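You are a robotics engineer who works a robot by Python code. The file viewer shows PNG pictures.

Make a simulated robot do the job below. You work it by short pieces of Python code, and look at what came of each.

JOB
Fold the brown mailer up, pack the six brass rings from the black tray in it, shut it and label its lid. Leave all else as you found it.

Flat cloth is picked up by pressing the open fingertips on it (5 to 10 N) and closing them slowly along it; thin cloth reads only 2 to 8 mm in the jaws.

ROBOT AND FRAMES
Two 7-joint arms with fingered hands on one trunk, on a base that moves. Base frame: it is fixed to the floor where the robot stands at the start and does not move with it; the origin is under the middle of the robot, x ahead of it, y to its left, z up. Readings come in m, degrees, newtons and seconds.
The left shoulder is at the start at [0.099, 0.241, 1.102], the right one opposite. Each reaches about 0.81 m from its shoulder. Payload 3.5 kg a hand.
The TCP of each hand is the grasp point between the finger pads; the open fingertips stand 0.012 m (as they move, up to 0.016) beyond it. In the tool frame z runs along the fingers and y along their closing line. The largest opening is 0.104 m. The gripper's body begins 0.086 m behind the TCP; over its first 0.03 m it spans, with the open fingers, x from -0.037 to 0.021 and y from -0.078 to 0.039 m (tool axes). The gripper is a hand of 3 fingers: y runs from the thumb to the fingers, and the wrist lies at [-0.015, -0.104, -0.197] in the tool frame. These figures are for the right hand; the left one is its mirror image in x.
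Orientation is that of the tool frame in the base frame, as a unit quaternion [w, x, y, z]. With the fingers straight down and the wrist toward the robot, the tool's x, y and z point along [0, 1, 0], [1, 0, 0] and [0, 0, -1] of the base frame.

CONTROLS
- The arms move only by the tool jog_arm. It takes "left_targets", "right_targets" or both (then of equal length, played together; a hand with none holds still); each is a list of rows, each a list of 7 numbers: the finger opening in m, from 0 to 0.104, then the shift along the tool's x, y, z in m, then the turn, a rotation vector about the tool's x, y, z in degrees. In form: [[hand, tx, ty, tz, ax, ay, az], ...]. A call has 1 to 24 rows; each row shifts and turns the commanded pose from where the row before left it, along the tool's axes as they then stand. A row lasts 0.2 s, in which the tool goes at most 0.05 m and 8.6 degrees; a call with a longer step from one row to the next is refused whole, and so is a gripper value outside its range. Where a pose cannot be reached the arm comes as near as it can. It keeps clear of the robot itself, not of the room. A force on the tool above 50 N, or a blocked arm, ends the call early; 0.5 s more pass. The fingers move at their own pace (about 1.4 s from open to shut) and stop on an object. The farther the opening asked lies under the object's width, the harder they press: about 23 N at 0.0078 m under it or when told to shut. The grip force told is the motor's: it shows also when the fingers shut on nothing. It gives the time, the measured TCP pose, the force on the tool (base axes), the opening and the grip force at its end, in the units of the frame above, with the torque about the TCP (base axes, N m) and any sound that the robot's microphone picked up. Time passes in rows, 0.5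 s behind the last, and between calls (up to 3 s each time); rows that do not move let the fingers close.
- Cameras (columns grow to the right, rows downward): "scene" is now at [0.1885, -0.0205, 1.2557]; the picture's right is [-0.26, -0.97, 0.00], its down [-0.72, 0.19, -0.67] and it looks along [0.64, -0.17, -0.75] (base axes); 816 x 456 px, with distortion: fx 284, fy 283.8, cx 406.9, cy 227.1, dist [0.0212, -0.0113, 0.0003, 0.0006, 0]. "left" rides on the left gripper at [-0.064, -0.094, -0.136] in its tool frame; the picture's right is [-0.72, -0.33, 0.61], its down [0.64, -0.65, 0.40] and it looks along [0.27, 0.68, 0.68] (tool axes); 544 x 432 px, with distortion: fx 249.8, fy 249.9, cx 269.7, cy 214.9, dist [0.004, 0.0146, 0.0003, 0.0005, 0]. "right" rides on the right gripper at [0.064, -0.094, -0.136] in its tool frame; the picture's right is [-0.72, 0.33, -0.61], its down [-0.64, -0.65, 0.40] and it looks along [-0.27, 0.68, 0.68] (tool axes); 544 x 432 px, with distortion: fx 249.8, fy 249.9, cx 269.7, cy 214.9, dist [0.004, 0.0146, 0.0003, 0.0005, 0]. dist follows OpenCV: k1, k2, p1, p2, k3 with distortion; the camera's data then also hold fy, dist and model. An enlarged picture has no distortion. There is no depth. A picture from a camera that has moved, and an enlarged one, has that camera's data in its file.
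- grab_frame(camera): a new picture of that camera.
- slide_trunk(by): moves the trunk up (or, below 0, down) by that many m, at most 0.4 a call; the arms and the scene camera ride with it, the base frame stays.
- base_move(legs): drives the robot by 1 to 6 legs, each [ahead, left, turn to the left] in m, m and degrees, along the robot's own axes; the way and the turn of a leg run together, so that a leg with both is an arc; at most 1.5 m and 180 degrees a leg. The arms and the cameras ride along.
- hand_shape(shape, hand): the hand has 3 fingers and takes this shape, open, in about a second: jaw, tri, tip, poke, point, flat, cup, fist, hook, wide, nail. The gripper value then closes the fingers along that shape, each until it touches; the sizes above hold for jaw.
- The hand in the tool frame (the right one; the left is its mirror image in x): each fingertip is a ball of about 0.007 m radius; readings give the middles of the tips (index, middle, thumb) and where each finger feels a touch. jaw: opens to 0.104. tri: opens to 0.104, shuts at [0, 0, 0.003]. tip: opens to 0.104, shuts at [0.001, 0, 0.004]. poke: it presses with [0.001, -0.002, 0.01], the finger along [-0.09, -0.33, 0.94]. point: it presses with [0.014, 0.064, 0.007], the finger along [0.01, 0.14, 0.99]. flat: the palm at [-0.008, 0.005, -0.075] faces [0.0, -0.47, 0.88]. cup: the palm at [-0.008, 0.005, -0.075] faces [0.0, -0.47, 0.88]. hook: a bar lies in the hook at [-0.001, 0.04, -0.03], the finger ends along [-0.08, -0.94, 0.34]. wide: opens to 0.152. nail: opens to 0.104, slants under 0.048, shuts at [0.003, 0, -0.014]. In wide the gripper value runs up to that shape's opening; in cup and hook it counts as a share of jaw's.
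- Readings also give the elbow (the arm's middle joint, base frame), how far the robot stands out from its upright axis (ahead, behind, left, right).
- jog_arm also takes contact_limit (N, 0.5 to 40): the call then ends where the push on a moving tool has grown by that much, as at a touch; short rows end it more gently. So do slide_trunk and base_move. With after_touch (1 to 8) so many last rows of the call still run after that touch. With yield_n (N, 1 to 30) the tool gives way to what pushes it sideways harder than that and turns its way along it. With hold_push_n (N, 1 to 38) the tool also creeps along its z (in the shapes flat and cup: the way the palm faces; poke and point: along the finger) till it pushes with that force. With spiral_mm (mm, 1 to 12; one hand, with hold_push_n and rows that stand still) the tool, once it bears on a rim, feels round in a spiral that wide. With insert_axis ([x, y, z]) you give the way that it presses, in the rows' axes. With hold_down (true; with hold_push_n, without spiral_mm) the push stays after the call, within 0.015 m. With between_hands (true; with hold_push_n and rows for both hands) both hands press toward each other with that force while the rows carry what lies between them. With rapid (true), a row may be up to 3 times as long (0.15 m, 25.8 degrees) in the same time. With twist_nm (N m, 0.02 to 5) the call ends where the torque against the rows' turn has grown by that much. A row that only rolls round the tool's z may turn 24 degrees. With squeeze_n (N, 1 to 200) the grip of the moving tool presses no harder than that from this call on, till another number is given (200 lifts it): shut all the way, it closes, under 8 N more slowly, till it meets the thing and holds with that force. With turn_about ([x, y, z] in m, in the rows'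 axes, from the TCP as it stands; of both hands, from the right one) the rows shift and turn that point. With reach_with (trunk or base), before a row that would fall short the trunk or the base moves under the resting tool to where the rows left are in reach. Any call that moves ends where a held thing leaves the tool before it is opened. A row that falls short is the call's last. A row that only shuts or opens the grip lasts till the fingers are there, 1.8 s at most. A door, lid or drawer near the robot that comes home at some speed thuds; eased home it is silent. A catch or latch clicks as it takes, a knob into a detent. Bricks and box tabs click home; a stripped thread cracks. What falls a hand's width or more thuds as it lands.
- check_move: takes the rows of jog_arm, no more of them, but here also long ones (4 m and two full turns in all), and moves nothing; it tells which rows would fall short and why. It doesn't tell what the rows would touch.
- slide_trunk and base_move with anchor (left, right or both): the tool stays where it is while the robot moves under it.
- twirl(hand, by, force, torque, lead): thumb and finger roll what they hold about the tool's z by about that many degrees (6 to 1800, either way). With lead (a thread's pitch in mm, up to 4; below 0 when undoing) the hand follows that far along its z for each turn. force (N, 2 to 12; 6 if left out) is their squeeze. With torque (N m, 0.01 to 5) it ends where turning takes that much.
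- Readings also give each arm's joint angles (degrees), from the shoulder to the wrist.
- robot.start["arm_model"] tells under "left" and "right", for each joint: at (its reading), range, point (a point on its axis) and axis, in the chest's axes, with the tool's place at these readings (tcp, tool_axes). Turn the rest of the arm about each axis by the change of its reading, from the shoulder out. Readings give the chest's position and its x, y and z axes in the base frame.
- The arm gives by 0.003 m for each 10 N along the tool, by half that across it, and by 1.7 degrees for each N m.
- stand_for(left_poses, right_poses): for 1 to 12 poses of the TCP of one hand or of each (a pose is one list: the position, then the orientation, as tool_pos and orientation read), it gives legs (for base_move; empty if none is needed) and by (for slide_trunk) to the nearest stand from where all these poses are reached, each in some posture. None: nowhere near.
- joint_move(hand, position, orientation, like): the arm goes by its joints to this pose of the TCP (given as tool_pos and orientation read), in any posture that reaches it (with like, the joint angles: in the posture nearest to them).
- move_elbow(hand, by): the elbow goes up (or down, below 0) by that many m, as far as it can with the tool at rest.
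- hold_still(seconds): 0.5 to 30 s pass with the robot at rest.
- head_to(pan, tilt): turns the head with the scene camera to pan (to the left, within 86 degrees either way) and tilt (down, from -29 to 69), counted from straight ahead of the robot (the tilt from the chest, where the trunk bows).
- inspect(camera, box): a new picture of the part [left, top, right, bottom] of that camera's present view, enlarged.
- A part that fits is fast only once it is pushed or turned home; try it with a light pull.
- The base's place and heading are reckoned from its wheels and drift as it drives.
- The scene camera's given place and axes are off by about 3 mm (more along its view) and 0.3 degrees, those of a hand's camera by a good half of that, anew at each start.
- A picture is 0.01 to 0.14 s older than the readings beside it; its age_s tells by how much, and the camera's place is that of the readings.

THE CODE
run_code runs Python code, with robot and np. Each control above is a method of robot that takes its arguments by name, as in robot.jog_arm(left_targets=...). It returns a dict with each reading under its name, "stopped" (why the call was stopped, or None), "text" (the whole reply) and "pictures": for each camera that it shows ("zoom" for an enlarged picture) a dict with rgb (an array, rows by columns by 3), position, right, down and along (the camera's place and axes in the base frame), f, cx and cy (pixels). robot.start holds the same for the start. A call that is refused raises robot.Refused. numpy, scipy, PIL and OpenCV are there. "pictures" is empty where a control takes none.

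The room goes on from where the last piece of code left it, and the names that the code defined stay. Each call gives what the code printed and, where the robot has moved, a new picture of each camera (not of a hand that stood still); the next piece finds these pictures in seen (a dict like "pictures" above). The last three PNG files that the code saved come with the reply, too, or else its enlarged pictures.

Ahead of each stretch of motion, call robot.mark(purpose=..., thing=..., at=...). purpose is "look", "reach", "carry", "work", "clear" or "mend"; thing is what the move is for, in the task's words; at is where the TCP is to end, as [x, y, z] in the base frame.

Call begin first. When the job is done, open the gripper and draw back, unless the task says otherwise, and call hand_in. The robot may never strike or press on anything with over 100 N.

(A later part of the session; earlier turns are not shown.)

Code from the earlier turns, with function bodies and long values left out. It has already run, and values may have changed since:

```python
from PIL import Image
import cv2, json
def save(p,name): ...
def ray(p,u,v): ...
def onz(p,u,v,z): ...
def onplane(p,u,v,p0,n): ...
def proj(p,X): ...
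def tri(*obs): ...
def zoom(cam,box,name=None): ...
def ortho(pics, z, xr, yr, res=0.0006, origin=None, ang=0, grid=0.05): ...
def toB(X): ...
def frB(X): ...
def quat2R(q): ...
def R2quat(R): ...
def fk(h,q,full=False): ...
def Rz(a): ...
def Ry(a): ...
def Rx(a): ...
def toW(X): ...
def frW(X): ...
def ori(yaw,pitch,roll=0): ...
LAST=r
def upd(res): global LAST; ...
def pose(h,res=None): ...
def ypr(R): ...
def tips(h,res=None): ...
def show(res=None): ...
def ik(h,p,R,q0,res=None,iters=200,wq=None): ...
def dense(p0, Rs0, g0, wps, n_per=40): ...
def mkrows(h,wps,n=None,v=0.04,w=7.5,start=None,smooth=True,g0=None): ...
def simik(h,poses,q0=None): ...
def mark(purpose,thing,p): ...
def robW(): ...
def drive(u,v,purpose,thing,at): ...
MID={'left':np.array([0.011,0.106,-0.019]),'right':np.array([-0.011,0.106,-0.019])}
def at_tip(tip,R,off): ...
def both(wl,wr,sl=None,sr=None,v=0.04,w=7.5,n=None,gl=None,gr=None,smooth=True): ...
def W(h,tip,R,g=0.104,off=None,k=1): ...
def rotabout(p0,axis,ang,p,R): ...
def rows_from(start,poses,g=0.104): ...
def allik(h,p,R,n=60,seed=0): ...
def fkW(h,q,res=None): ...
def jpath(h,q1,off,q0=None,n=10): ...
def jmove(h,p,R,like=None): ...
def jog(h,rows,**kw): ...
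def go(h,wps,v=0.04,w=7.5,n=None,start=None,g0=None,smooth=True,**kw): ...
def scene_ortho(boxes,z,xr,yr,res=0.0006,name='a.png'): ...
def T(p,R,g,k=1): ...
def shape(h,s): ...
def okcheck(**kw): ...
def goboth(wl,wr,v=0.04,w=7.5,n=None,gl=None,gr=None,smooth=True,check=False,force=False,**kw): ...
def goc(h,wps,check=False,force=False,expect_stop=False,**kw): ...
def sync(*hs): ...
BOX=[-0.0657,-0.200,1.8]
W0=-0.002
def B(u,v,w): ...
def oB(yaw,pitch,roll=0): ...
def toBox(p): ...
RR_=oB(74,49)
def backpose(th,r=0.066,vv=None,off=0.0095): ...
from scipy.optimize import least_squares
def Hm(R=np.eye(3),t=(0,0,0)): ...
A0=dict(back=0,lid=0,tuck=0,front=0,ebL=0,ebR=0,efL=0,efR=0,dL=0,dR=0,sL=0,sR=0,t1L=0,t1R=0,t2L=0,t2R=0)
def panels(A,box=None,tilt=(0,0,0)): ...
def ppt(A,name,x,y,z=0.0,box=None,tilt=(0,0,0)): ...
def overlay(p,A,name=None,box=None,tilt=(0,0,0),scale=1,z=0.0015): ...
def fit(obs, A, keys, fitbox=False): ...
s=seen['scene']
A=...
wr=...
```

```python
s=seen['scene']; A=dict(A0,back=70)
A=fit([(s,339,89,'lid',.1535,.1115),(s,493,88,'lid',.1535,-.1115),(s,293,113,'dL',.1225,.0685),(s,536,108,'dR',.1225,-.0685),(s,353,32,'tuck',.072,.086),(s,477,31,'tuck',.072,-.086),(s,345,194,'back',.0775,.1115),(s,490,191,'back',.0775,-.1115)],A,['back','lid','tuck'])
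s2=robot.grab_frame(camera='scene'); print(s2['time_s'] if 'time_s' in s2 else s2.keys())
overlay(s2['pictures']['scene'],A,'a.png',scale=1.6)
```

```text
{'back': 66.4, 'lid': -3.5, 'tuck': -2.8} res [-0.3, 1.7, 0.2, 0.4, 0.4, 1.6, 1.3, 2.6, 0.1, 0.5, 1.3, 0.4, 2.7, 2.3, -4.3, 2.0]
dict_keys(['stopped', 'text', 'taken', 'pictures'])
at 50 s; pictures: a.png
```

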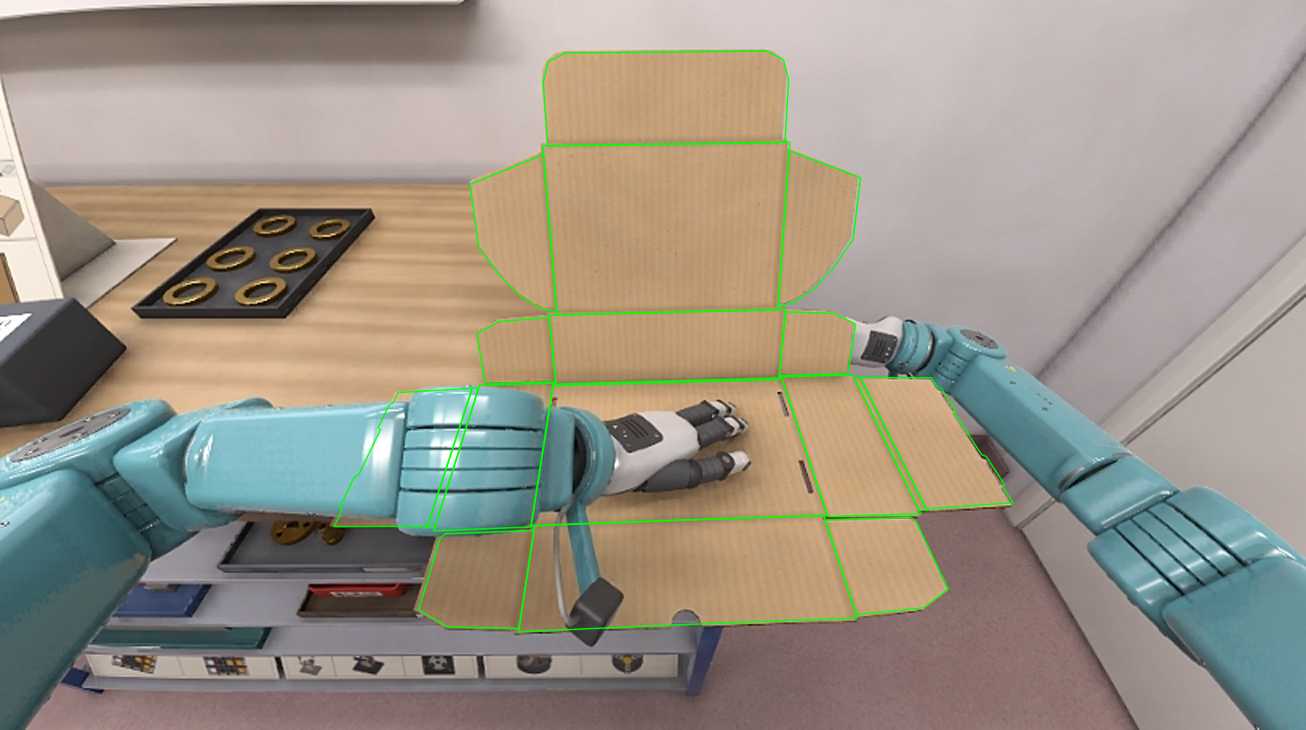

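```python
RLh2=oB(-40,9)
wl=[W('left',B(0.028,-0.058,-0.011),RLh2,k=1),W('left',B(0.028,-0.058,-0.011),RLh2,k=3000)]
wr=[T(*backpose(t),0.104) for t in (70,80,90,100,110,120,127,133)]
mark('work','back wall of the brown mailer',wr[-1][0])
goboth(wl,wr,v=0.02,w=6); show()
s=seen['scene']; overlay(LAST['pictures']['scene'] if LAST['pictures'] else robot.grab_frame(camera='scene')['pictures']['scene'],dict(A0,back=133),'a.png',scale=1.3)
wr=[T(*backpose(t),0.104) for t in (120,110,100,90,80,72)]
mark('work','back wall of the brown mailer',wr[-1][0])
goc('right',wr,v=0.025,w=7); show()
```

```text
t 52.6 stopped None []
left p [-0.1209 -0.203  -0.0393] ypr [-38.5  11.9   0.1] F [-0.2  0.1 12.4] w 0.0959 0.0 flat q [71.9, 24.2, -79.9, 138.5, 23.0, -87.7, 63.2]
   tips [[-0.0586, -0.2667, 0.0054], [-0.036, -0.2568, 0.0012], [-0.1101, -0.2624, 0.0182]] [('left_touch', [None, [0.0116, 0.1057, -0.0146], None])]
right p [ 0.0636 -0.3413  0.0965] ypr [ -65.7 -147.3  -44.5] F [ 2.6 -1.4  3.3] w 0.096 0.1 flat q [56.7, 32.4, -29.7, 62.5, -32.5, 91.5, -38.1]
   tips [[-0.0029, -0.297, 0.0364], [-0.0242, -0.2943, 0.0502], [0.0354, -0.3291, 0.0186]] [('right_touch', [None, [-0.0113, 0.1016, -0.0392], None])]
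t 54.8 stopped None []
left p [-0.1209 -0.2028 -0.0392] ypr [-38.5  11.9   0.1] F [-1.1  0.1 11.3] w 0.0959 0.0 flat q [71.9, 24.2, -79.9, 138.5, 23.1, -87.7, 63.2]
   tips [[-0.0587, -0.2665, 0.0055], [-0.036, -0.2566, 0.0013], [-0.1101, -0.2622, 0.0183]] [('left_touch', [None, [0.0107, 0.1066, -0.0154], None])]
right p [ 0.1267 -0.3384  0.0026] ypr [ 48.6  89.7 -66. ] F [ 0.6  0.3 -0.2] w 0.096 0.0 flat q [60.1, 30.1, -40.2, 48.4, -26.5, 80.7, 9.3]
   tips [[0.0412, -0.2951, 0.0309], [0.052, -0.2906, 0.0532], [0.0446, -0.328, -0.0105]] []
at 55 s; pictures: scene, right, left, a.png
```

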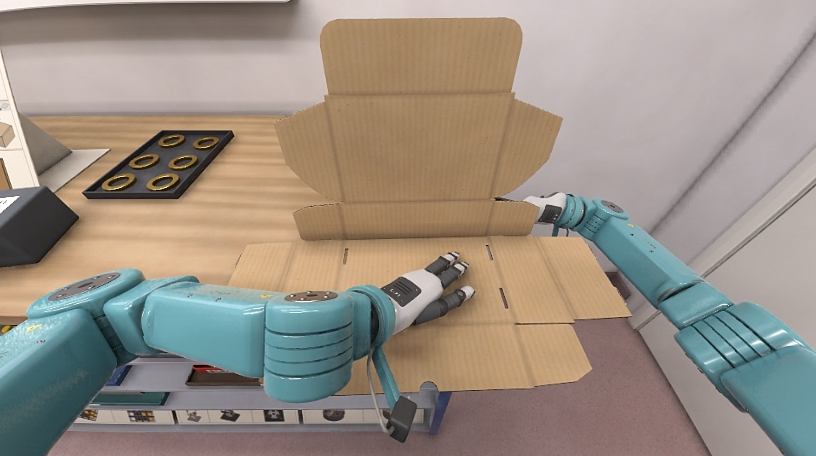

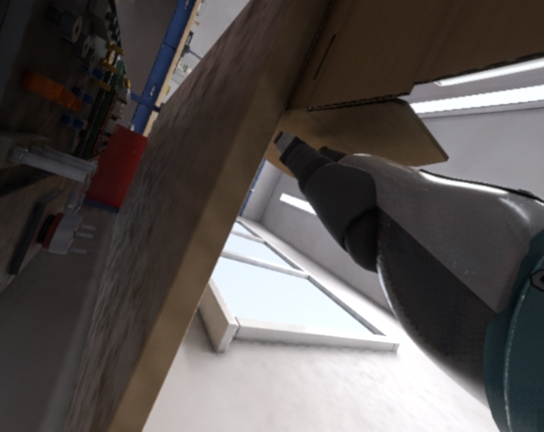

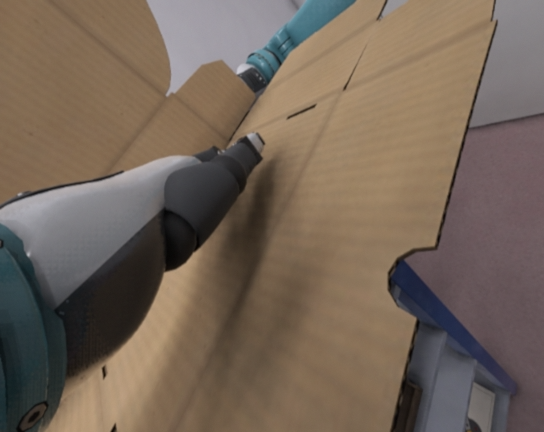

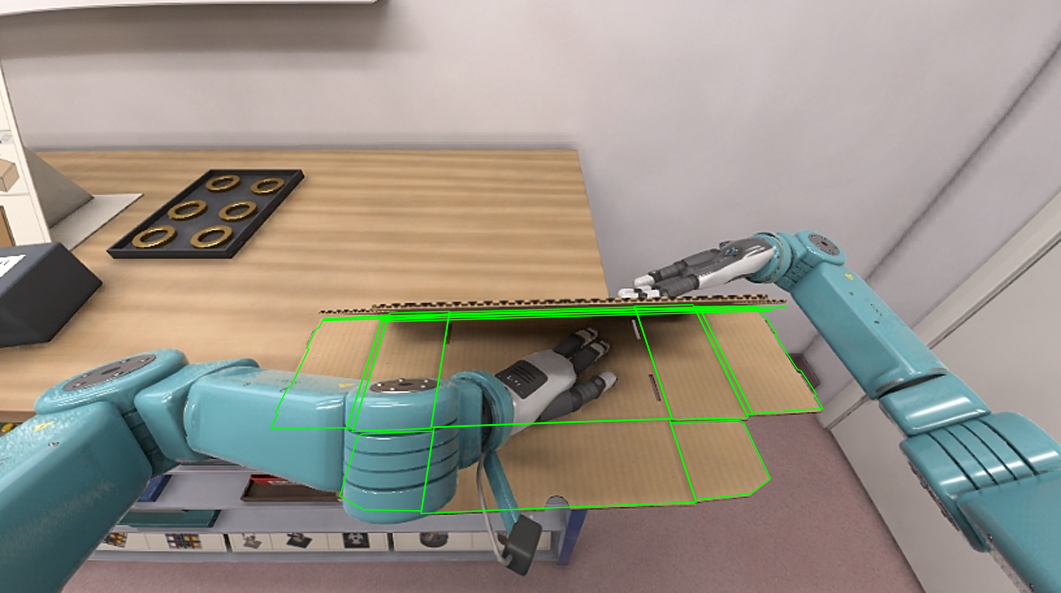

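```python
s=seen['scene']; A=dict(A0,back=85)
A=fit([(s,325,96,'lid',.1535,.1115),(s,514,93,'lid',.1535,-.1115),(s,274,123,'dL',.1225,.0685),(s,563,118,'dR',.1225,-.0685),(s,337,19,'tuck',.072,.086),(s,504,18,'tuck',.072,-.086),(s,341,203,'back',.0775,.1115),(s,495,199,'back',.0775,-.1115)],A,['back','lid','tuck'])
def snap(cam='scene'): return robot.grab_frame(camera=cam)['pictures'][cam]
overlay(snap(),A,'a.png',scale=1.6)
```

```text
{'back': 86.2, 'lid': -1.8, 'tuck': -3.5} res [1.5, 0.6, -0.0, 0.7, 1.3, 0.9, -1.2, 0.8, 2.2, 1.3, 0.9, 0.9, 4.1, 1.1, -4.8, 1.5]
at 55 s; pictures: a.png
```

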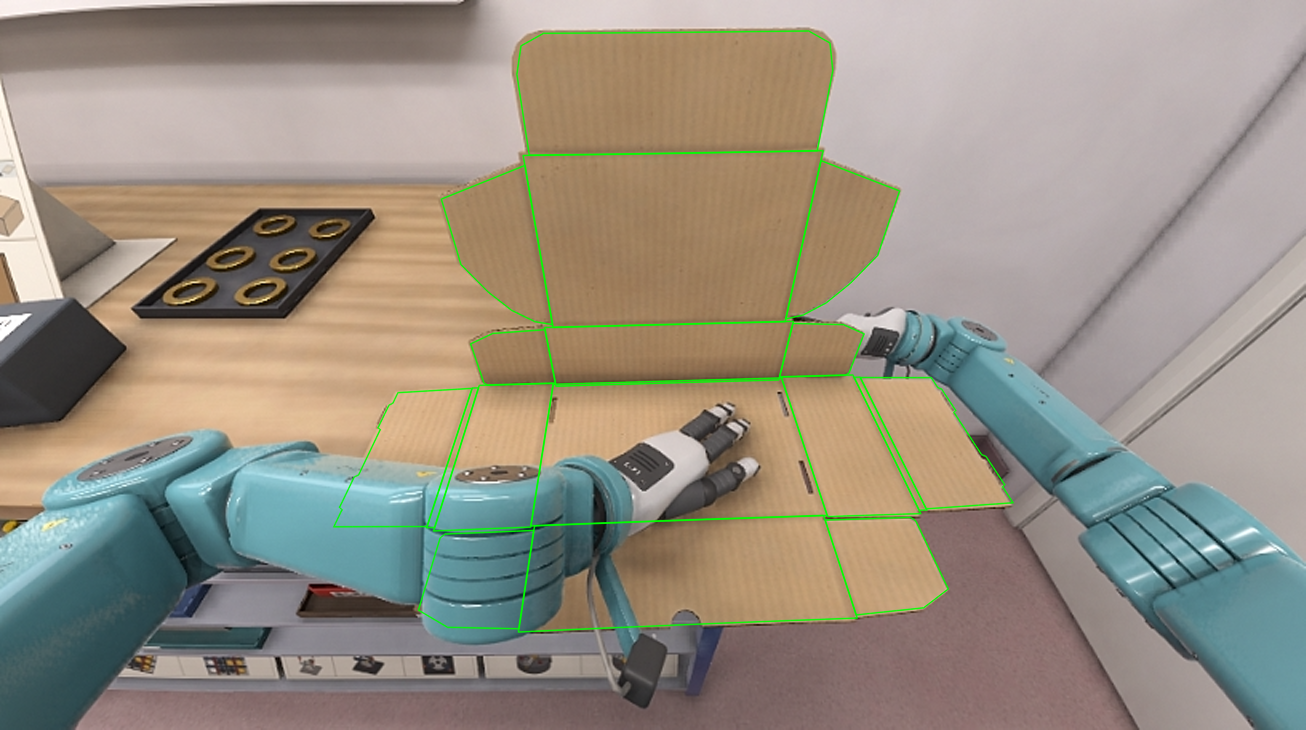

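```python
from matplotlib.path import Path as MPath
```

```text
Traceback (most recent call last):
  File "code34", line 2, in <module>
    from matplotlib.path import Path as MPath
ModuleNotFoundError: No module named 'matplotlib'
at 55 s; pictures: none, as the robot has not moved
```

```python
def chain(pts,n=3):
    out=[]
    for a,b in zip(pts[:-1],pts[1:]):
        for t in np.linspace(0,1,n,endpoint=False): out.append(np.array(a)*(1-t)+np.array(b)*t)
    return out+[np.array(pts[-1])]
def spheres(h,sh,g=0.0):
    S={}
    if sh=='flat':
        S['mid']=chain([(-.011,.106,-.019,.007),(-.011,.094,-.035,.009),(-.011,.075,-.053,.009),(-.011,.040,-.087,.011)])
        S['idx']=chain([(.0127,.094,-.0205,.007),(.012,.082,-.034,.009),(.012,.064,-.052,.009),(.012,.033,-.083,.011)])
        S['thumb']=chain([(.041,.057,-.046,.008),(.040,.040,-.056,.009),(.034,.010,-.075,.011),(.02,-.03,-.10,.015)])
    else:
        y=g/2+.007; f=g/0.104
        S['mid']=chain([(-.011,y,.004,.007),(-.011,.018+.040*f,-.011-.002*f,.009),(-.011,.032+.021*f,-.033-.004*f,.0095),(-.011,.040,-.087,.011)])
        S['idx']=chain([(.006,y,.004,.007),(.007,.016+.039*f,-.011-.001*f,.009),(.009,.028+.018*f,-.033-.003*f,.0095),(.012,.033,-.083,.011)])
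        S['thumb']=chain([(0,-y-.001,.003,.0075),(0,-.018-.033*f,-.012+.003*f,.009),(.002,-.024-.014*f,-.046,.011),(.006,-.032,-.09,.016)])
    S['palm']=[np.array([x,y,z,.017]) for x in(-.011,.006) for y,z in((.025,-.098),(0,-.106),(-.03,-.118))]
    S['wrist']=[np.array(p) for p in((-.015,-.058,-.136,.036),(-.015,-.08,-.165,.04),(-.015,-.104,-.197,.05))]
    S['cam']=[np.array(p) for p in((.067,-.102,-.144,.022),(.035,-.085,-.15,.012))]
    names=[k for k in S for _ in S[k]]; X=np.array([p for k in S for p in S[k]],float)
    if h=='left': X[:,0]*=-1
    return names,X
def polydist(M,pts,X):
    L=(X-M[:3,3])@M[:3,:3]; P=np.array(pts,float); Q=np.roll(P,-1,0); xy=L[:,:2]
    d=xy[:,None]-P[None]; e=(Q-P)[None]; t=np.clip((d*e).sum(-1)/(e*e).sum(-1),0,1)
    de=np.linalg.norm(d-t[...,None]*e,axis=-1).min(1)
    c=((P[None,:,1]>xy[:,None,1])!=(Q[None,:,1]>xy[:,None,1]))&(xy[:,None,0]<(Q-P)[None,:,0]*(xy[:,None,1]-P[None,:,1])/((Q-P)[None,:,1]+1e-12)+P[None,:,0])
    de[c.sum(1)%2==1]=0
    return np.hypot(de,L[:,2])-0.0015
def boxdist(lo,hi,X):
    return np.linalg.norm(np.maximum(0,np.maximum(np.array(lo)-X,X-np.array(hi))),axis=1)
OBST={'bench':((-0.131,-0.290,-0.9),(0.55,1.2,-0.005)),'dispenser':((-0.05,0.39,-0.005),(0.13,0.56,0.11))}
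def clear(h,sh,p,R,A,g=0.0,skip=(),box=None,top=2):
    names,X=spheres(h,sh,g); C=X[:,:3]@R.T+p; out=[]
    for n,(M,pts) in panels(A,box).items():
        if n in skip: continue
        d=polydist(M,pts,C)-X[:,3]; i=d.argmin(); out.append((round(float(d[i])*1000),n,names[i]))
    for n,(lo,hi) in OBST.items():
        if n in skip: continue
        d=boxdist(lo,hi,C)-X[:,3]; i=d.argmin(); out.append((round(float(d[i])*1000),n,names[i]))
    return sorted(out)[:top]
def clearpath(h,sh,ps,A,g=0.0,skip=(),thr=15,top=2):
    for i,(p,R) in enumerate(ps):
        c=clear(h,sh,p,R,A(i) if callable(A) else A,g[i] if hasattr(g,'__len__') else g,skip,top=top)
        if c[0][0]<thr: print('  ',h,i,c)
A=dict(A0,back=86,lid=-2,tuck=-3)
def frontpose(th,r=0.062,vv=-0.09,off=0.009):
    tip=rotabout(B(-0.079,0,-0.0015),Rz(BOX[2])@[0,1,0],th,B(-0.079-r,vv,-0.0015-off),np.eye(3))[0]
    R=oB(68,49-24*np.clip(th,0,136)/136); return at_tip(tip,R,MID['right']),R
Rb50=backpose(50)[1]
wr=[W('right',B(0.130,-0.20,0.072),Rb50),W('right',B(0.06,-0.235,0.075),oB(72,45)),W('right',B(-0.10,-0.235,0.05),oB(68,45)),W('right',B(-0.145,-0.22,-0.02),oB(68,49)),T(*frontpose(-14),0.104)]
ps=goc('right',wr,check=True); clearpath('right','flat',ps,A)
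RH=oB(-60,5); pH=B(0.015,0.04,0.0)
for th in range(0,141,20):
    AA=dict(A,front=th); print(th,clear('right','flat',*frontpose(th),AA,top=3),clear('left','jaw',pH+[0,0,0.009],RH,AA,skip=('base','bench')))
goc('right',wr[::2]+[T(*frontpose(t),0.104) for t in (0,45,90,136)],check=True,v=0.049,w=8.4)
```

```text
22 rows True
   right 0 [(14, 't2R', 'palm'), (15, 'ebR', 'idx')]
   right 1 [(14, 'sR', 'thumb'), (17, 't1R', 'thumb')]
   right 19 [(13, 'efR', 'mid'), (55, 'front', 'mid')]
   right 20 [(11, 'efR', 'mid'), (21, 'front', 'mid')]
   right 21 [(12, 'front', 'mid'), (13, 'efR', 'mid')]
0 [(-3, 'front', 'mid'), (-2, 'efR', 'mid'), (54, 'base', 'mid')] [(31, 'back', 'mid'), (32, 'lid', 'mid')]
20 [(-1, 'front', 'mid'), (0, 'efR', 'mid'), (54, 'base', 'mid')] [(31, 'back', 'mid'), (32, 'lid', 'mid')]
40 [(0, 'front', 'mid'), (3, 'efR', 'mid'), (54, 'base', 'mid')] [(31, 'back', 'mid'), (32, 'lid', 'mid')]
60 [(1, 'front', 'mid'), (5, 'efR', 'mid'), (54, 'base', 'mid')] [(31, 'back', 'mid'), (32, 'lid', 'mid')]
80 [(1, 'front', 'mid'), (8, 'efR', 'mid'), (54, 'base', 'mid')] [(31, 'back', 'mid'), (32, 'lid', 'mid')]
100 [(0, 'front', 'mid'), (11, 'efR', 'mid'), (54, 'base', 'idx')] [(31, 'back', 'mid'), (32, 'lid', 'mid')]
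120 [(0, 'front', 'mid'), (12, 'efR', 'mid'), (46, 'base', 'idx')] [(21, 'front', 'thumb'), (31, 'back', 'mid')]
140 [(0, 'front', 'mid'), (14, 'efR', 'mid'), (35, 'base', 'idx')] [(7, 'front', 'thumb'), (31, 'back', 'mid')]
24 rows True
at 55 s; pictures: scene
```

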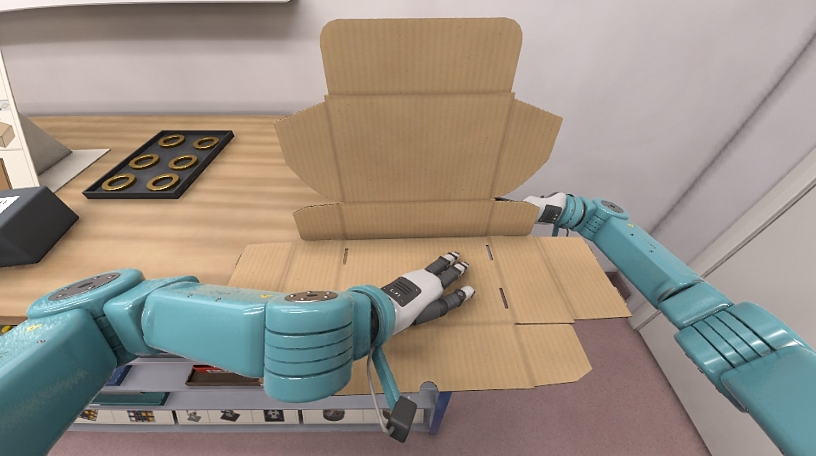

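```python
pH=B(0.02,0.04,0.0)
wl=[W('left',B(0.024,-0.05,0.03),RLh2,k=1.5),T(B(-0.012,0.06,0.05),RH,0.104)]
pa,pb=goboth(wl,wr,check=True); clearpath('left','flat',pa,A,skip=('base','bench'))
mark('reach','front wall of the brown mailer',wr[-1][0])
goboth(wl,wr); shape('left','jaw'); sync()
mark('work','base of the brown mailer',pH)
goc('left',[T(B(0.005,0.047,0.035),RH,0.03),T(pH+[0,0,0.014],RH,0.0)],n=7,g0=0.104)
goc('left',[T(pH+[0,0,-0.004],RH,0.0)],v=0.004,contact_limit=12,expect_stop=True); show()
```

```text
22 rows True
t 64.3 stopped stopped in row 4 (left hand): the force on the tool changed by as much as was asked; the commanded pose now lies on the row's line, as far along as the tool got []
left p [-0.0469 -0.159   0.0112] ypr [-58.2   5.   -0.1] F [-0.4  0.1 -0.4] w 0.0003 22.9 jaw q [79.4, 34.0, -64.4, 121.4, 63.2, -71.0, 23.3]
   tips [[-0.0507, -0.164, 0.0071], [-0.0372, -0.1543, 0.0088], [-0.0471, -0.1572, 0.0097]] []
right p [-0.2285 -0.3427 -0.1213] ypr [69.8 48.7 -0.1] F [ 0.6 -0.   0.3] w 0.096 0.1 flat q [23.3, 81.9, -74.3, 123.3, 22.2, 38.2, 10.4]
   tips [[-0.2243, -0.2962, -0.0329], [-0.1986, -0.2938, -0.034], [-0.2652, -0.3265, -0.0478]] []
at 64 s; pictures: scene, right, left
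```

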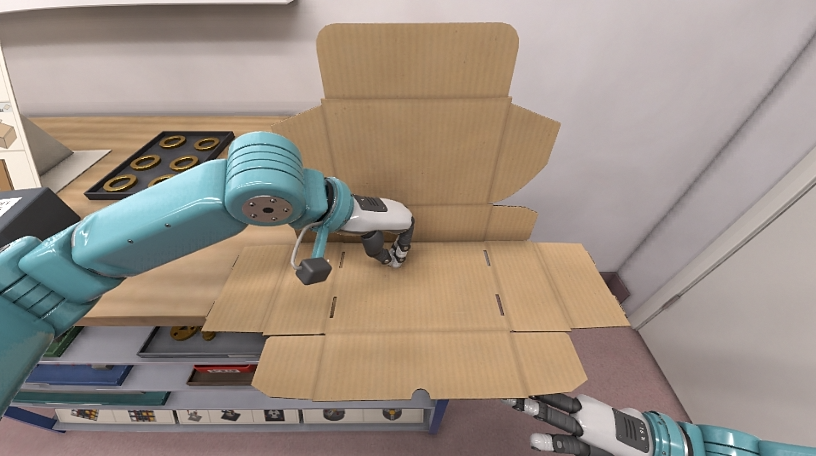

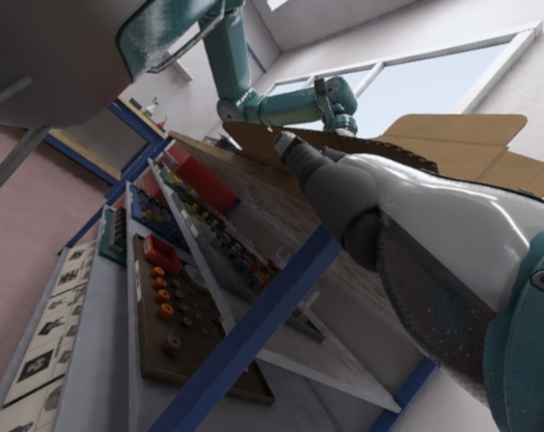

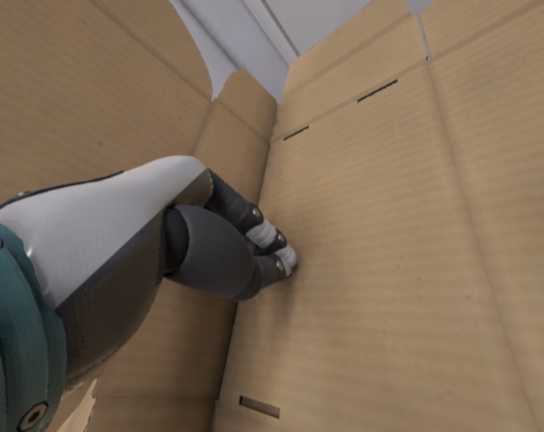

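```python
jog('left',[[0.0]+[0.0]*6]*3,hold_push_n=14,hold_down=True); show(); print([l for l in LAST['text'].split('\n') if 'push' in l or 'hold' in l])
zz=zoom('scene',[290,220,560,370],'a.png')
print(proj(zz,[frW(B(su*0.0415,sv*0.1165,0)) for su in (1,-1) for sv in (1,-1)]).round(1))
```

```text
t 65.2 stopped None []
left p [-0.0471 -0.1607  0.0088] ypr [-58.3   5.2  -0.2] F [-2.6  2.6 16.8] w 0.0003 22.8 jaw q [79.0, 33.9, -64.5, 121.1, 62.7, -70.6, 23.1]
   tips [[-0.051, -0.1656, 0.0047], [-0.0375, -0.1559, 0.0064], [-0.0473, -0.1588, 0.0073]] [('left_mean force', [-0.39, 2.23, 10.11])]
right p [-0.2288 -0.3426 -0.1212] ypr [69.9 48.8 -0.3] F [ 0.1 -0.2  0.6] w 0.096 0.1 flat q [23.3, 81.8, -74.3, 123.2, 22.1, 38.2, 10.5]
   tips [[-0.2251, -0.2961, -0.0328], [-0.1993, -0.2936, -0.0338], [-0.2658, -0.3265, -0.0478]] [('right_mean force', [0.23, 0.15, 0.01])]
[]
[[172.6 111.4]
 [602.1  98.7]
 [153.  249.2]
 [644.2 232.6]]
at 65 s; pictures: scene, a.png
```

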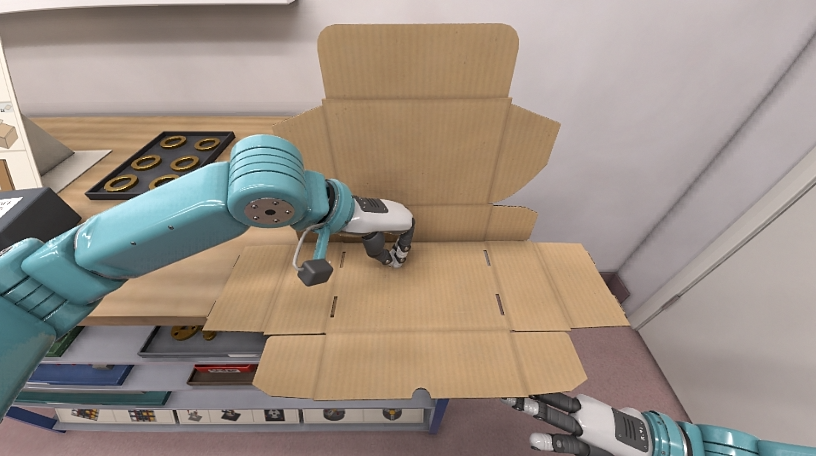

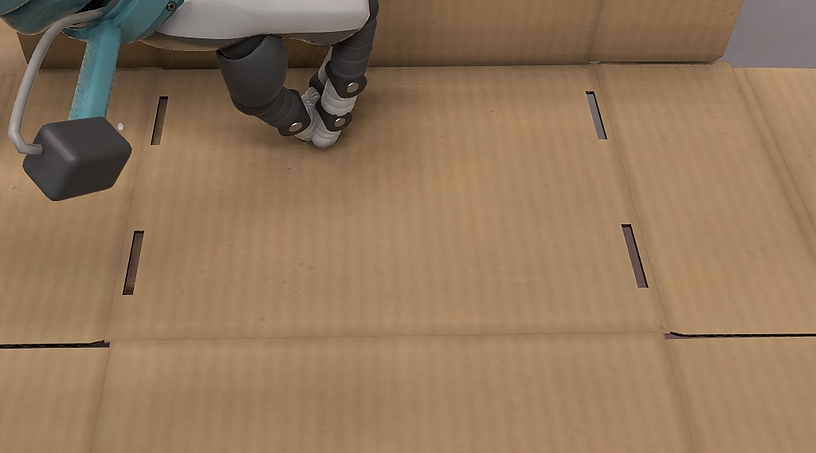

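```python
A,bx=fit([(zz,159.5,121,'base',.0415,.1165),(zz,596.5,115.5,'base',.0415,-.1165),(zz,133.5,263,'base',-.0415,.1165),(zz,635,256,'base',-.0415,-.1165)],A,[],True)
BOX[:]=bx; print(BOX); sync('right')
wr=[T(*frontpose(t),0.104) for t in (-8,0,15,30,45,60,75,90,105,120,130,136)]
mark('work','front wall of the brown mailer',wr[-1][0])
goc('right',wr,v=0.018,w=5); show()
zz=zoom('scene',[290,220,600,400]); overlay(zz,dict(A,front=136),'a.png')
```

```text
{'u_mm': -75.3, 'v_mm': -193.3, 'ang': 0.5} res [0.3, 0.6, -0.3, 0.7, 0.6, -0.3, -0.6, -0.3]
[np.float64(-0.07525043156751841), np.float64(-0.19330065521789855), np.float64(0.5144497768466021)]
CHECK: right hand would fall short: row 7 (row 7: joint 4 at its end (1 is at the shoulder); short by 0.017 m and 3.0 degrees; another posture of the arm reaches the last pose; with reach_with the robot looks for a place from which the rows are in reach)
right fingertips at the last pose, as now bent (base frame): [[0.494, -0.62, 0.953], [0.519, -0.622, 0.947], [0.448, -0.645, 0.957]]
Traceback (most recent call last):
  File "code38", line 6, in <module>
    goc('right',wr,v=0.018,w=5); show()
    ~~~^^^^^^^^^^^^^^^^^^^^^^^^
  File "code25", line 22, in goc
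    if not ok and not force: raise RuntimeError('not in reach')
                             ^^^^^^^^^^^^^^^^^^^^^^^^^^^^^^^^^^
RuntimeError: not in reach
at 65 s; pictures: scene
```

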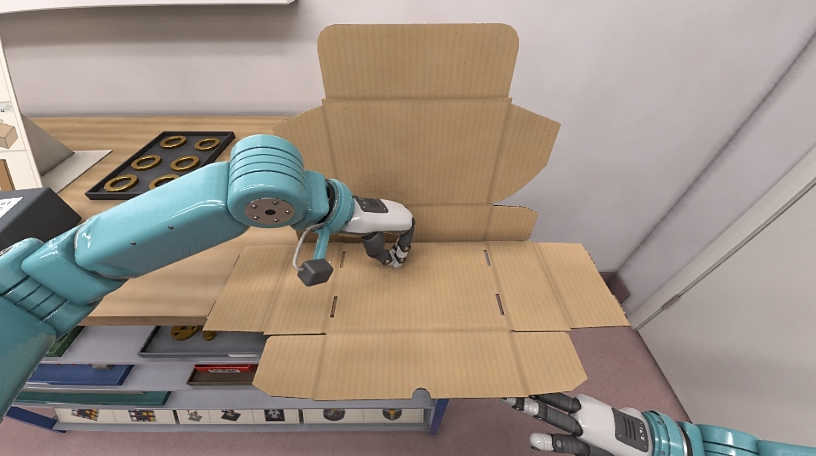

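```python
def frontpose(th,r=0.062,vv=-0.092,off=0.009):
    tip=rotabout(B(-0.079,0,-0.0015),Rz(BOX[2])@[0,1,0],th,B(-0.079-r,vv,-0.0015-off),np.eye(3))[0]
    R=oB(np.interp(th,[-14,30,90,140],[70,82,84,76]),np.interp(th,[0,70,140],[50,47,28])); return at_tip(tip,R,MID['right']),R
for th in range(0,141,20): print(th,clear('right','flat',*frontpose(th),dict(A,front=th),top=3))
wr=[T(*frontpose(t),0.104) for t in (-8,0,15,30,45,60,75,90,105,120,130,136)]
mark('work','front wall of the brown mailer',wr[-1][0])
goc('right',wr,v=0.018,w=5); show()
zz=zoom('scene',[290,220,600,400]); overlay(zz,dict(A,front=136),'a.png')
```

```text
0 [(-3, 'front', 'mid'), (-2, 'efR', 'mid'), (54, 'base', 'mid')]
20 [(-2, 'front', 'mid'), (0, 'efR', 'mid'), (54, 'base', 'mid')]
40 [(-1, 'front', 'mid'), (0, 'efR', 'mid'), (45, 't2R', 'wrist')]
60 [(0, 'front', 'mid'), (1, 'efR', 'mid'), (28, 't2R', 'wrist')]
80 [(0, 'front', 'mid'), (1, 'efR', 'mid'), (15, 't2R', 'wrist')]
100 [(0, 'front', 'mid'), (3, 'efR', 'mid'), (21, 't2R', 'wrist')]
120 [(0, 'front', 'mid'), (7, 'efR', 'mid'), (31, 't2R', 'wrist')]
140 [(0, 'front', 'mid'), (10, 'efR', 'mid'), (34, 'base', 'idx')]
t 68.2 stopped None []
left p [-0.047  -0.1608  0.0088] ypr [-58.2   5.3  -0.1] F [-0.3  2.4 14.4] w 0.0003 22.9 jaw q [79.0, 33.8, -64.4, 121.2, 62.7, -70.7, 23.1]
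   tips [[-0.0509, -0.1657, 0.0047], [-0.0374, -0.156, 0.0064], [-0.0472, -0.1589, 0.0073]] []
right p [-0.1428 -0.3644 -0.0207] ypr [77.2 29.3  0. ] F [-0.7 -0.4 -0.7] w 0.096 0.1 flat q [52.4, 86.8, -61.1, 130.2, -37.8, 32.3, 101.0]
   tips [[-0.1384, -0.2917, 0.0478], [-0.1107, -0.2858, 0.0515], [-0.1756, -0.3295, 0.0479]] [('right_touch', [None, [-0.019, 0.1156, -0.0207], None])]
at 68 s; pictures: scene, right, a.png
```

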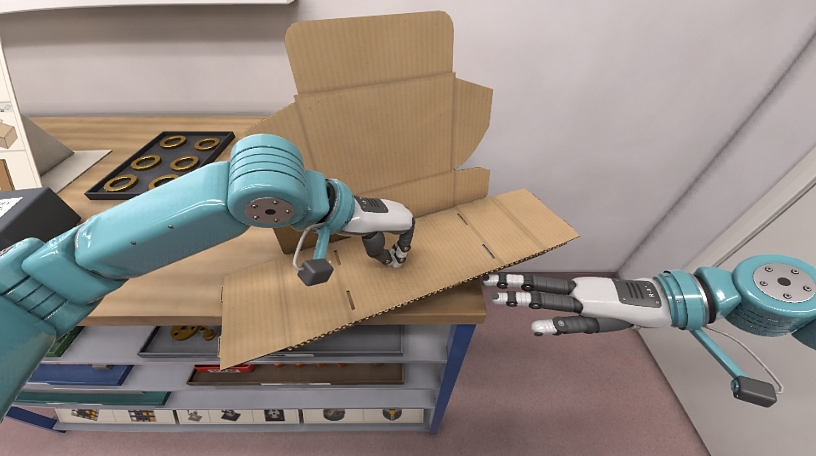

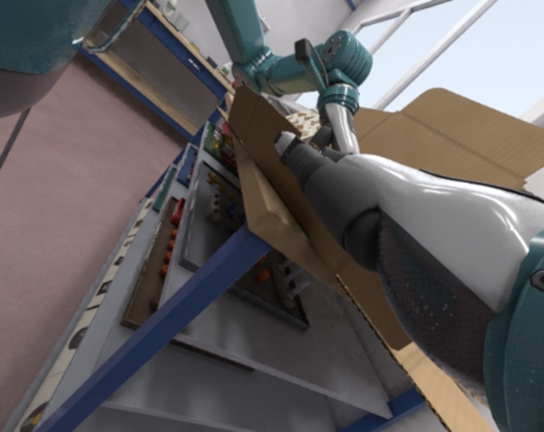

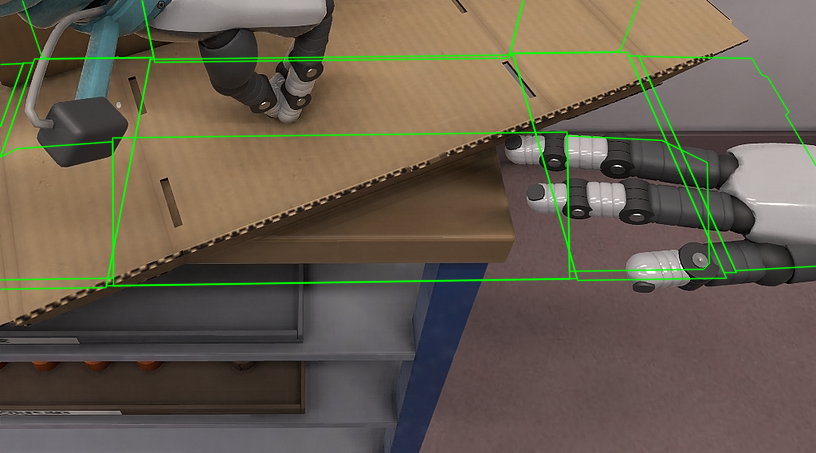

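```python
s=seen['scene']; BOX[2]=24
A,bx=fit([(zz,137,95,'base',.0415,.1165),(s,463,218,'base',.0415,-.1165),(zz,171,202,'base',-.0415,.1165),(zz,519,78,'base',-.0415,-.1165)],A,[],True)
BOX[:]=[float(x) for x in bx]
A=fit([(zz,437,161,'front',-.077,-.085,0),(zz,437,161,'front',-.077,-.085,0)],dict(A,front=110),['front'])
for f in (100,105,110,115,120): print(f,proj(zz,[frW(ppt(dict(A,front=f),'front',-.077,v)) for v in (.1195,0,-.1195)]).round(0).tolist())
print('L tips',[toBox(t).round(3) for t in tips('left')],'R tips',[toBox(t).round(3) for t in tips('right')])
overlay(s,A,'a.png',scale=1.6); zoom('right',[180,60,400,260],'b.png')
```

```text
{'u_mm': -23.6, 'v_mm': -190.7, 'ang': 22.5} res [0.7, 0.5, -0.9, 1.4, 0.5, -0.7, -1.0, 0.5]
{'front': 73.8} res [123.4, -74.5, 123.4, -74.5]
100 [[157.0, 162.0], [384.0, 86.0], [574.0, 22.0]]
105 [[154.0, 153.0], [378.0, 79.0], [566.0, 16.0]]
110 [[151.0, 145.0], [372.0, 72.0], [558.0, 11.0]]
115 [[149.0, 139.0], [367.0, 68.0], [551.0, 7.0]]
120 [[147.0, 133.0], [362.0, 64.0], [543.0, 5.0]]
L tips [array([-0.016,  0.034,  0.007]), array([0.001, 0.037, 0.008]), array([-0.01 ,  0.038,  0.009])] R tips [array([-0.145, -0.049,  0.05 ]), array([-0.117, -0.054,  0.053]), array([-0.194, -0.07 ,  0.05 ])]
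at 69 s; pictures: a.png, b.png
```

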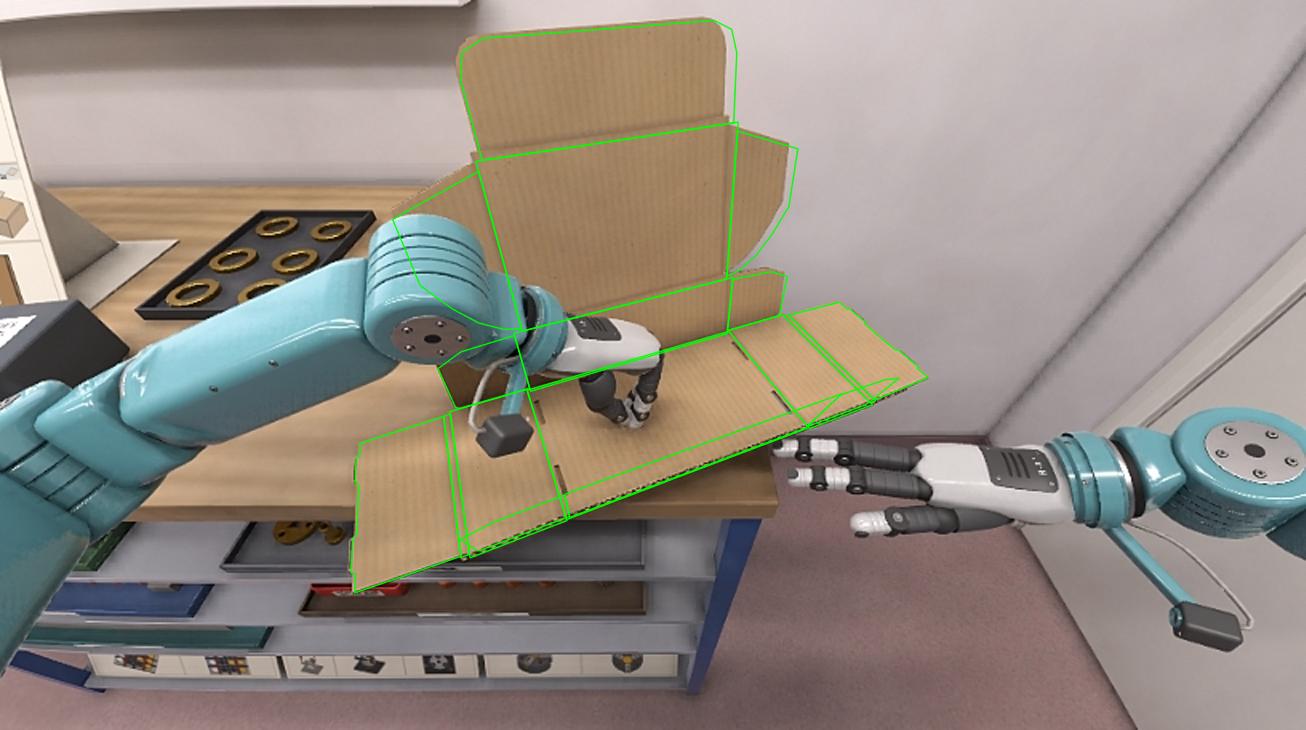

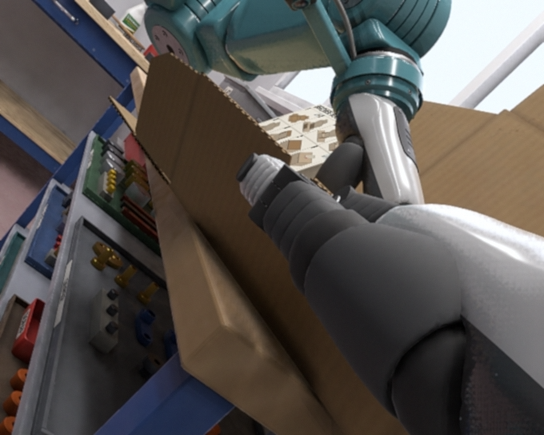

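```python
A['front']=57; sync()
icr=B(0,0.13,0); c0=B(-0.068,-0.103,0.016)
BOX0=list(BOX); cen=rotabout(icr,[0,0,1],-21,B(0,0,0),np.eye(3))[0]; BOX1=[float(cen[0]),float(cen[1]),BOX[2]-21]; print(BOX1)
RHw=pose('left')[1]
wl=[T(pose('left')[0]+[0,0,0.012],RHw,0.0,k=2),T(B(-0.045,-0.085,0.019),RHw,0.0),T(c0,RHw,0.0,k=2)]
BOX[:]=BOX1; pr_=frontpose(22,vv=-0.085); BOX[:]=BOX0
wr=[T(*pr_,0.104)]
pa,pb=goboth(wl,wr,check=True); clearpath('left','jaw',pa,A,skip=('base','bench'),thr=8); clearpath('right','flat',pb,A,thr=8)
mark('mend','brown mailer',c0)
goboth(wl,wr)
wl=[T(rotabout(icr,[0,0,1],-a_,c0,np.eye(3))[0],RHw,0.0) for a_ in (7,14,22)]
mark('mend','brown mailer',wl[-1][0])
goc('left',wl,v=0.016); show(); BOX[:]=BOX1
overlay(snap(),A,'a.png',scale=1.6)
```

```text
[-0.06990067069967265, -0.2005809025165622, 1.5304947738262697]
6 rows True
   left 5 [(4, 'front', 'idx'), (7, 'efR', 'idx')]
t 72.1 stopped None []
left p [-0.1362 -0.3012  0.0083] ypr [-58.1   5.   -0.1] F [ 1.5 -1.3  4.1] w 0.0003 6.0 jaw q [81.4, 5.7, -74.1, 120.2, 45.9, -83.6, 46.9]
   tips [[-0.1424, -0.3055, 0.005], [-0.1267, -0.2964, 0.0051], [-0.136, -0.2996, 0.0067]] []
right p [-0.2272 -0.3434 -0.0815] ypr [81.1 48.7 -0.1] F [-0.1 -0.2  1.2] w 0.096 0.0 flat q [31.3, 84.8, -71.5, 125.1, 4.2, 41.4, 34.3]
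   tips [[-0.2322, -0.2971, 0.0069], [-0.2084, -0.291, 0.0115], [-0.2663, -0.3348, -0.0079]] []
at 72 s; pictures: scene, right, left, a.png
```

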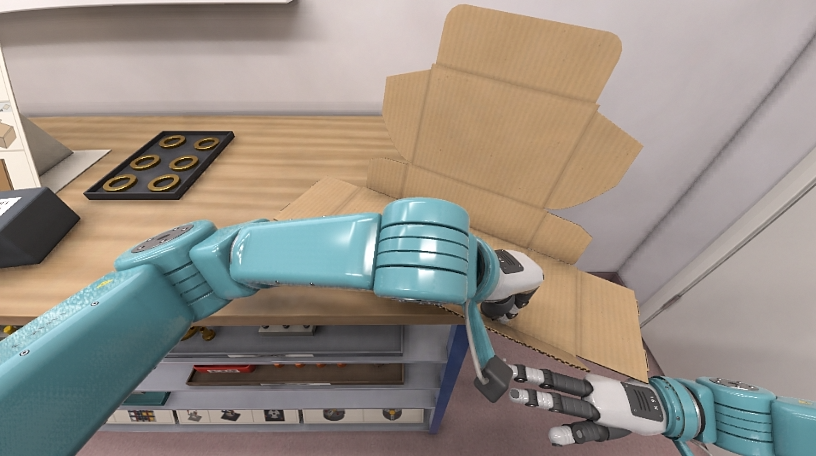

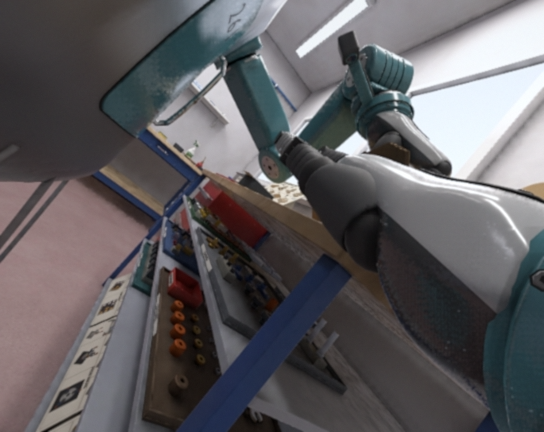

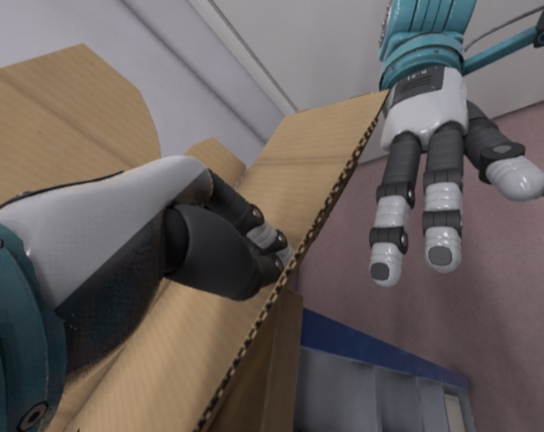

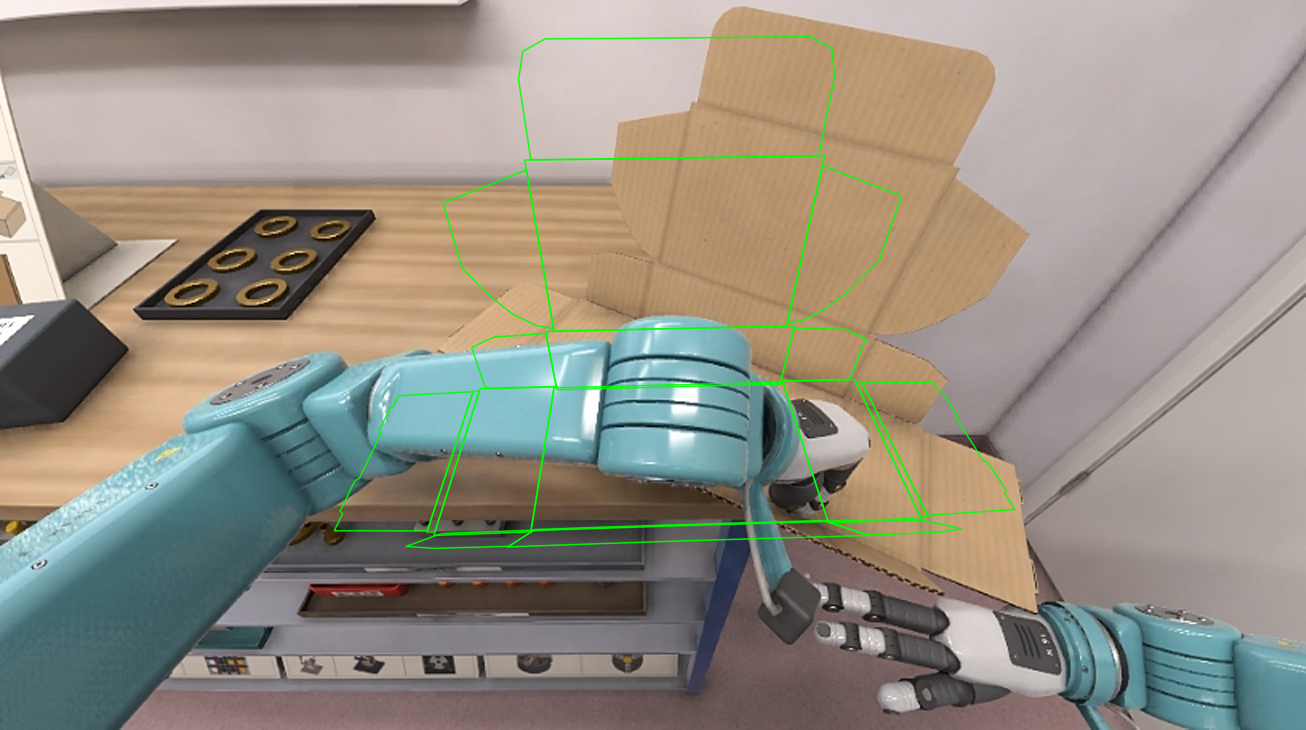

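```python
s=snap(); z1=zoom('scene',[360,0,670,200],'a.png'); z2=zoom('scene',[480,200,700,400],'b.png'); z3=zoom('scene',[260,140,440,240],'c.png')
```

```text
at 72 s; pictures: a.png, b.png, c.png
```

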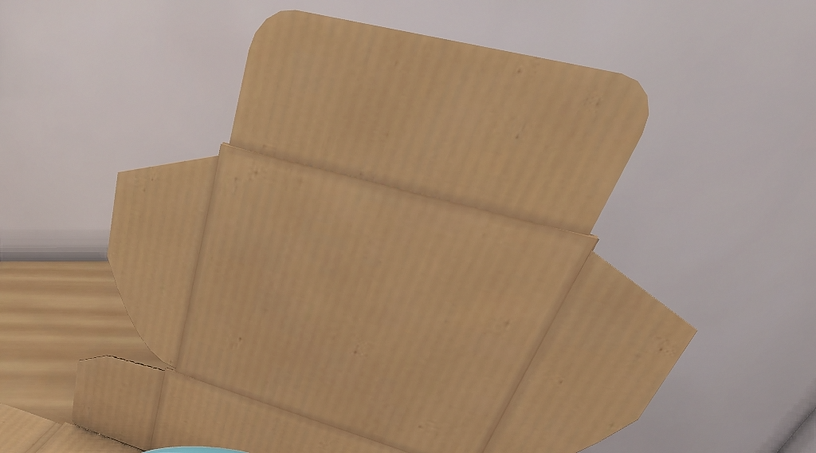

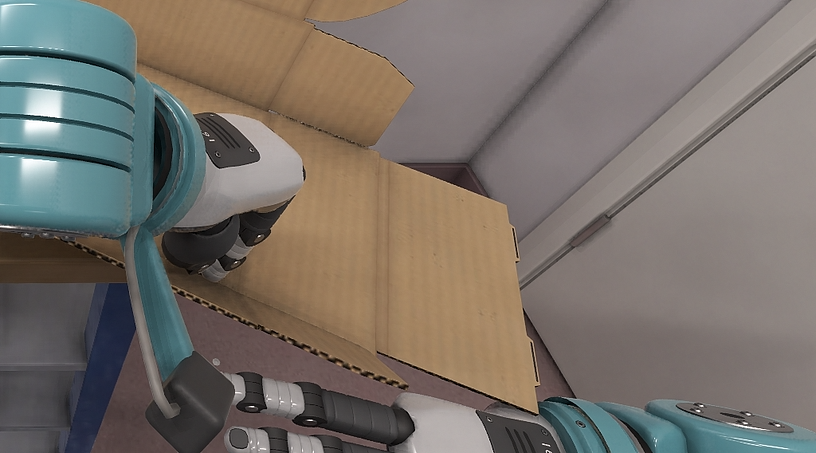

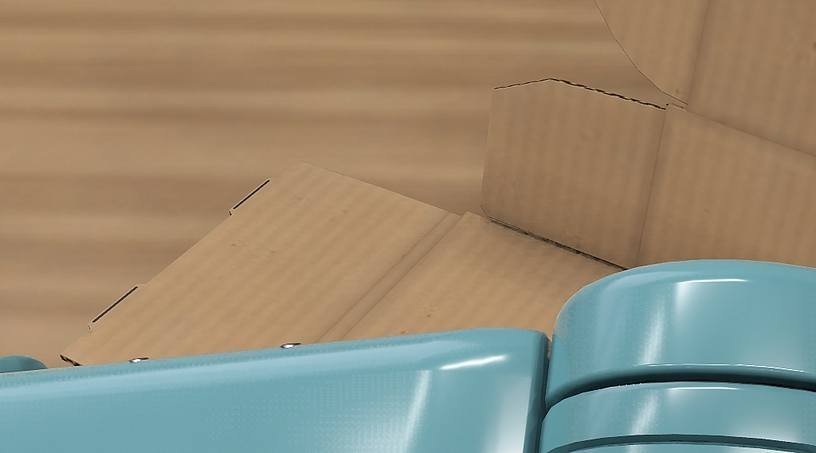

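```python
def fit6(obs,A,keys,b0):
    def un(x): 
        AA=dict(A); AA.update(zip(keys,x[6:])); return AA,[x[0]/1000,x[1]/1000,x[2]],(x[3],x[4],x[5]/1000)
    def res(x):
        AA,bx,tl=un(x)
        return np.concatenate([proj(o[0],frW(ppt(AA,o[3],o[4],o[5],o[6] if len(o)>6 else 0.0015,bx,tl)))[0]-o[1:3] for o in obs])
    s=least_squares(res,[b0[0]*1000,b0[1]*1000,b0[2],0,0,0]+[A[k] for k in keys]); print(dict(zip(['u','v','ang','pitch','roll','dz']+keys,s.x.round(1).tolist())),s.fun.round(1).tolist()); return un(s.x)
obs=[(z1,221,143,'lid',.1535,.1115),(z1,599,238,'lid',.1535,-.1115),(z1,118,172,'dL',.1225,.0685),(z1,696,331,'dR',.1225,-.0685),(z1,108,259,'dL',.067,.0685),(z1,638,419,'dR',.067,-.0685),
 (z2,507,205,'t2R',.0725,-.0755),(z2,538,413,'t2R',-.073,-.0755),(z2,414,87,'ebR',.06,-.074),(z2,380,153,'sR',.0795,-.078),(z3,302,162,'t2L',.0725,.0755),(z3,60,355,'t2L',-.073,.0755),(z3,468,212,'sL',.0795,.078),(z3,494,88,'ebL',.06,.074)]
AA,bx,tl=fit6(obs,A,['back','lid'],[-0.03,-0.24,-27])
overlay(s,AA,'a.png',box=bx,tilt=tl,scale=1.6)
BOX[:]=[float(x) for x in bx]; print('L',toBox(tips('left').mean(0)),'corner',toBox([-0.131,-0.29,0]),'R',[toBox(t) for t in tips('right')])
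```

```text
{'u': -26.4, 'v': -243.9, 'ang': -24.7, 'pitch': 2.3, 'roll': 5.4, 'dz': 6.7, 'back': 77.9, 'lid': 1.3} [0.5, 2.3, -1.6, 0.7, -0.3, 1.6, 1.2, -1.0, -0.7, -1.3, -0.4, 0.0, -1.1, 0.5, 0.3, 1.3, 1.5, -1.4, 1.4, -1.5, -2.8, -3.0, 0.7, -0.3, 0.5, -0.8, 0.9, 2.7]
L [-0.075  -0.0968  0.0076] corner [-0.0757 -0.0856  0.002 ] R [array([-0.1647, -0.1343,  0.0089]), array([-0.1457, -0.1188,  0.0135]), array([-0.1799, -0.1828, -0.0059])]
at 72 s; pictures: a.png
```

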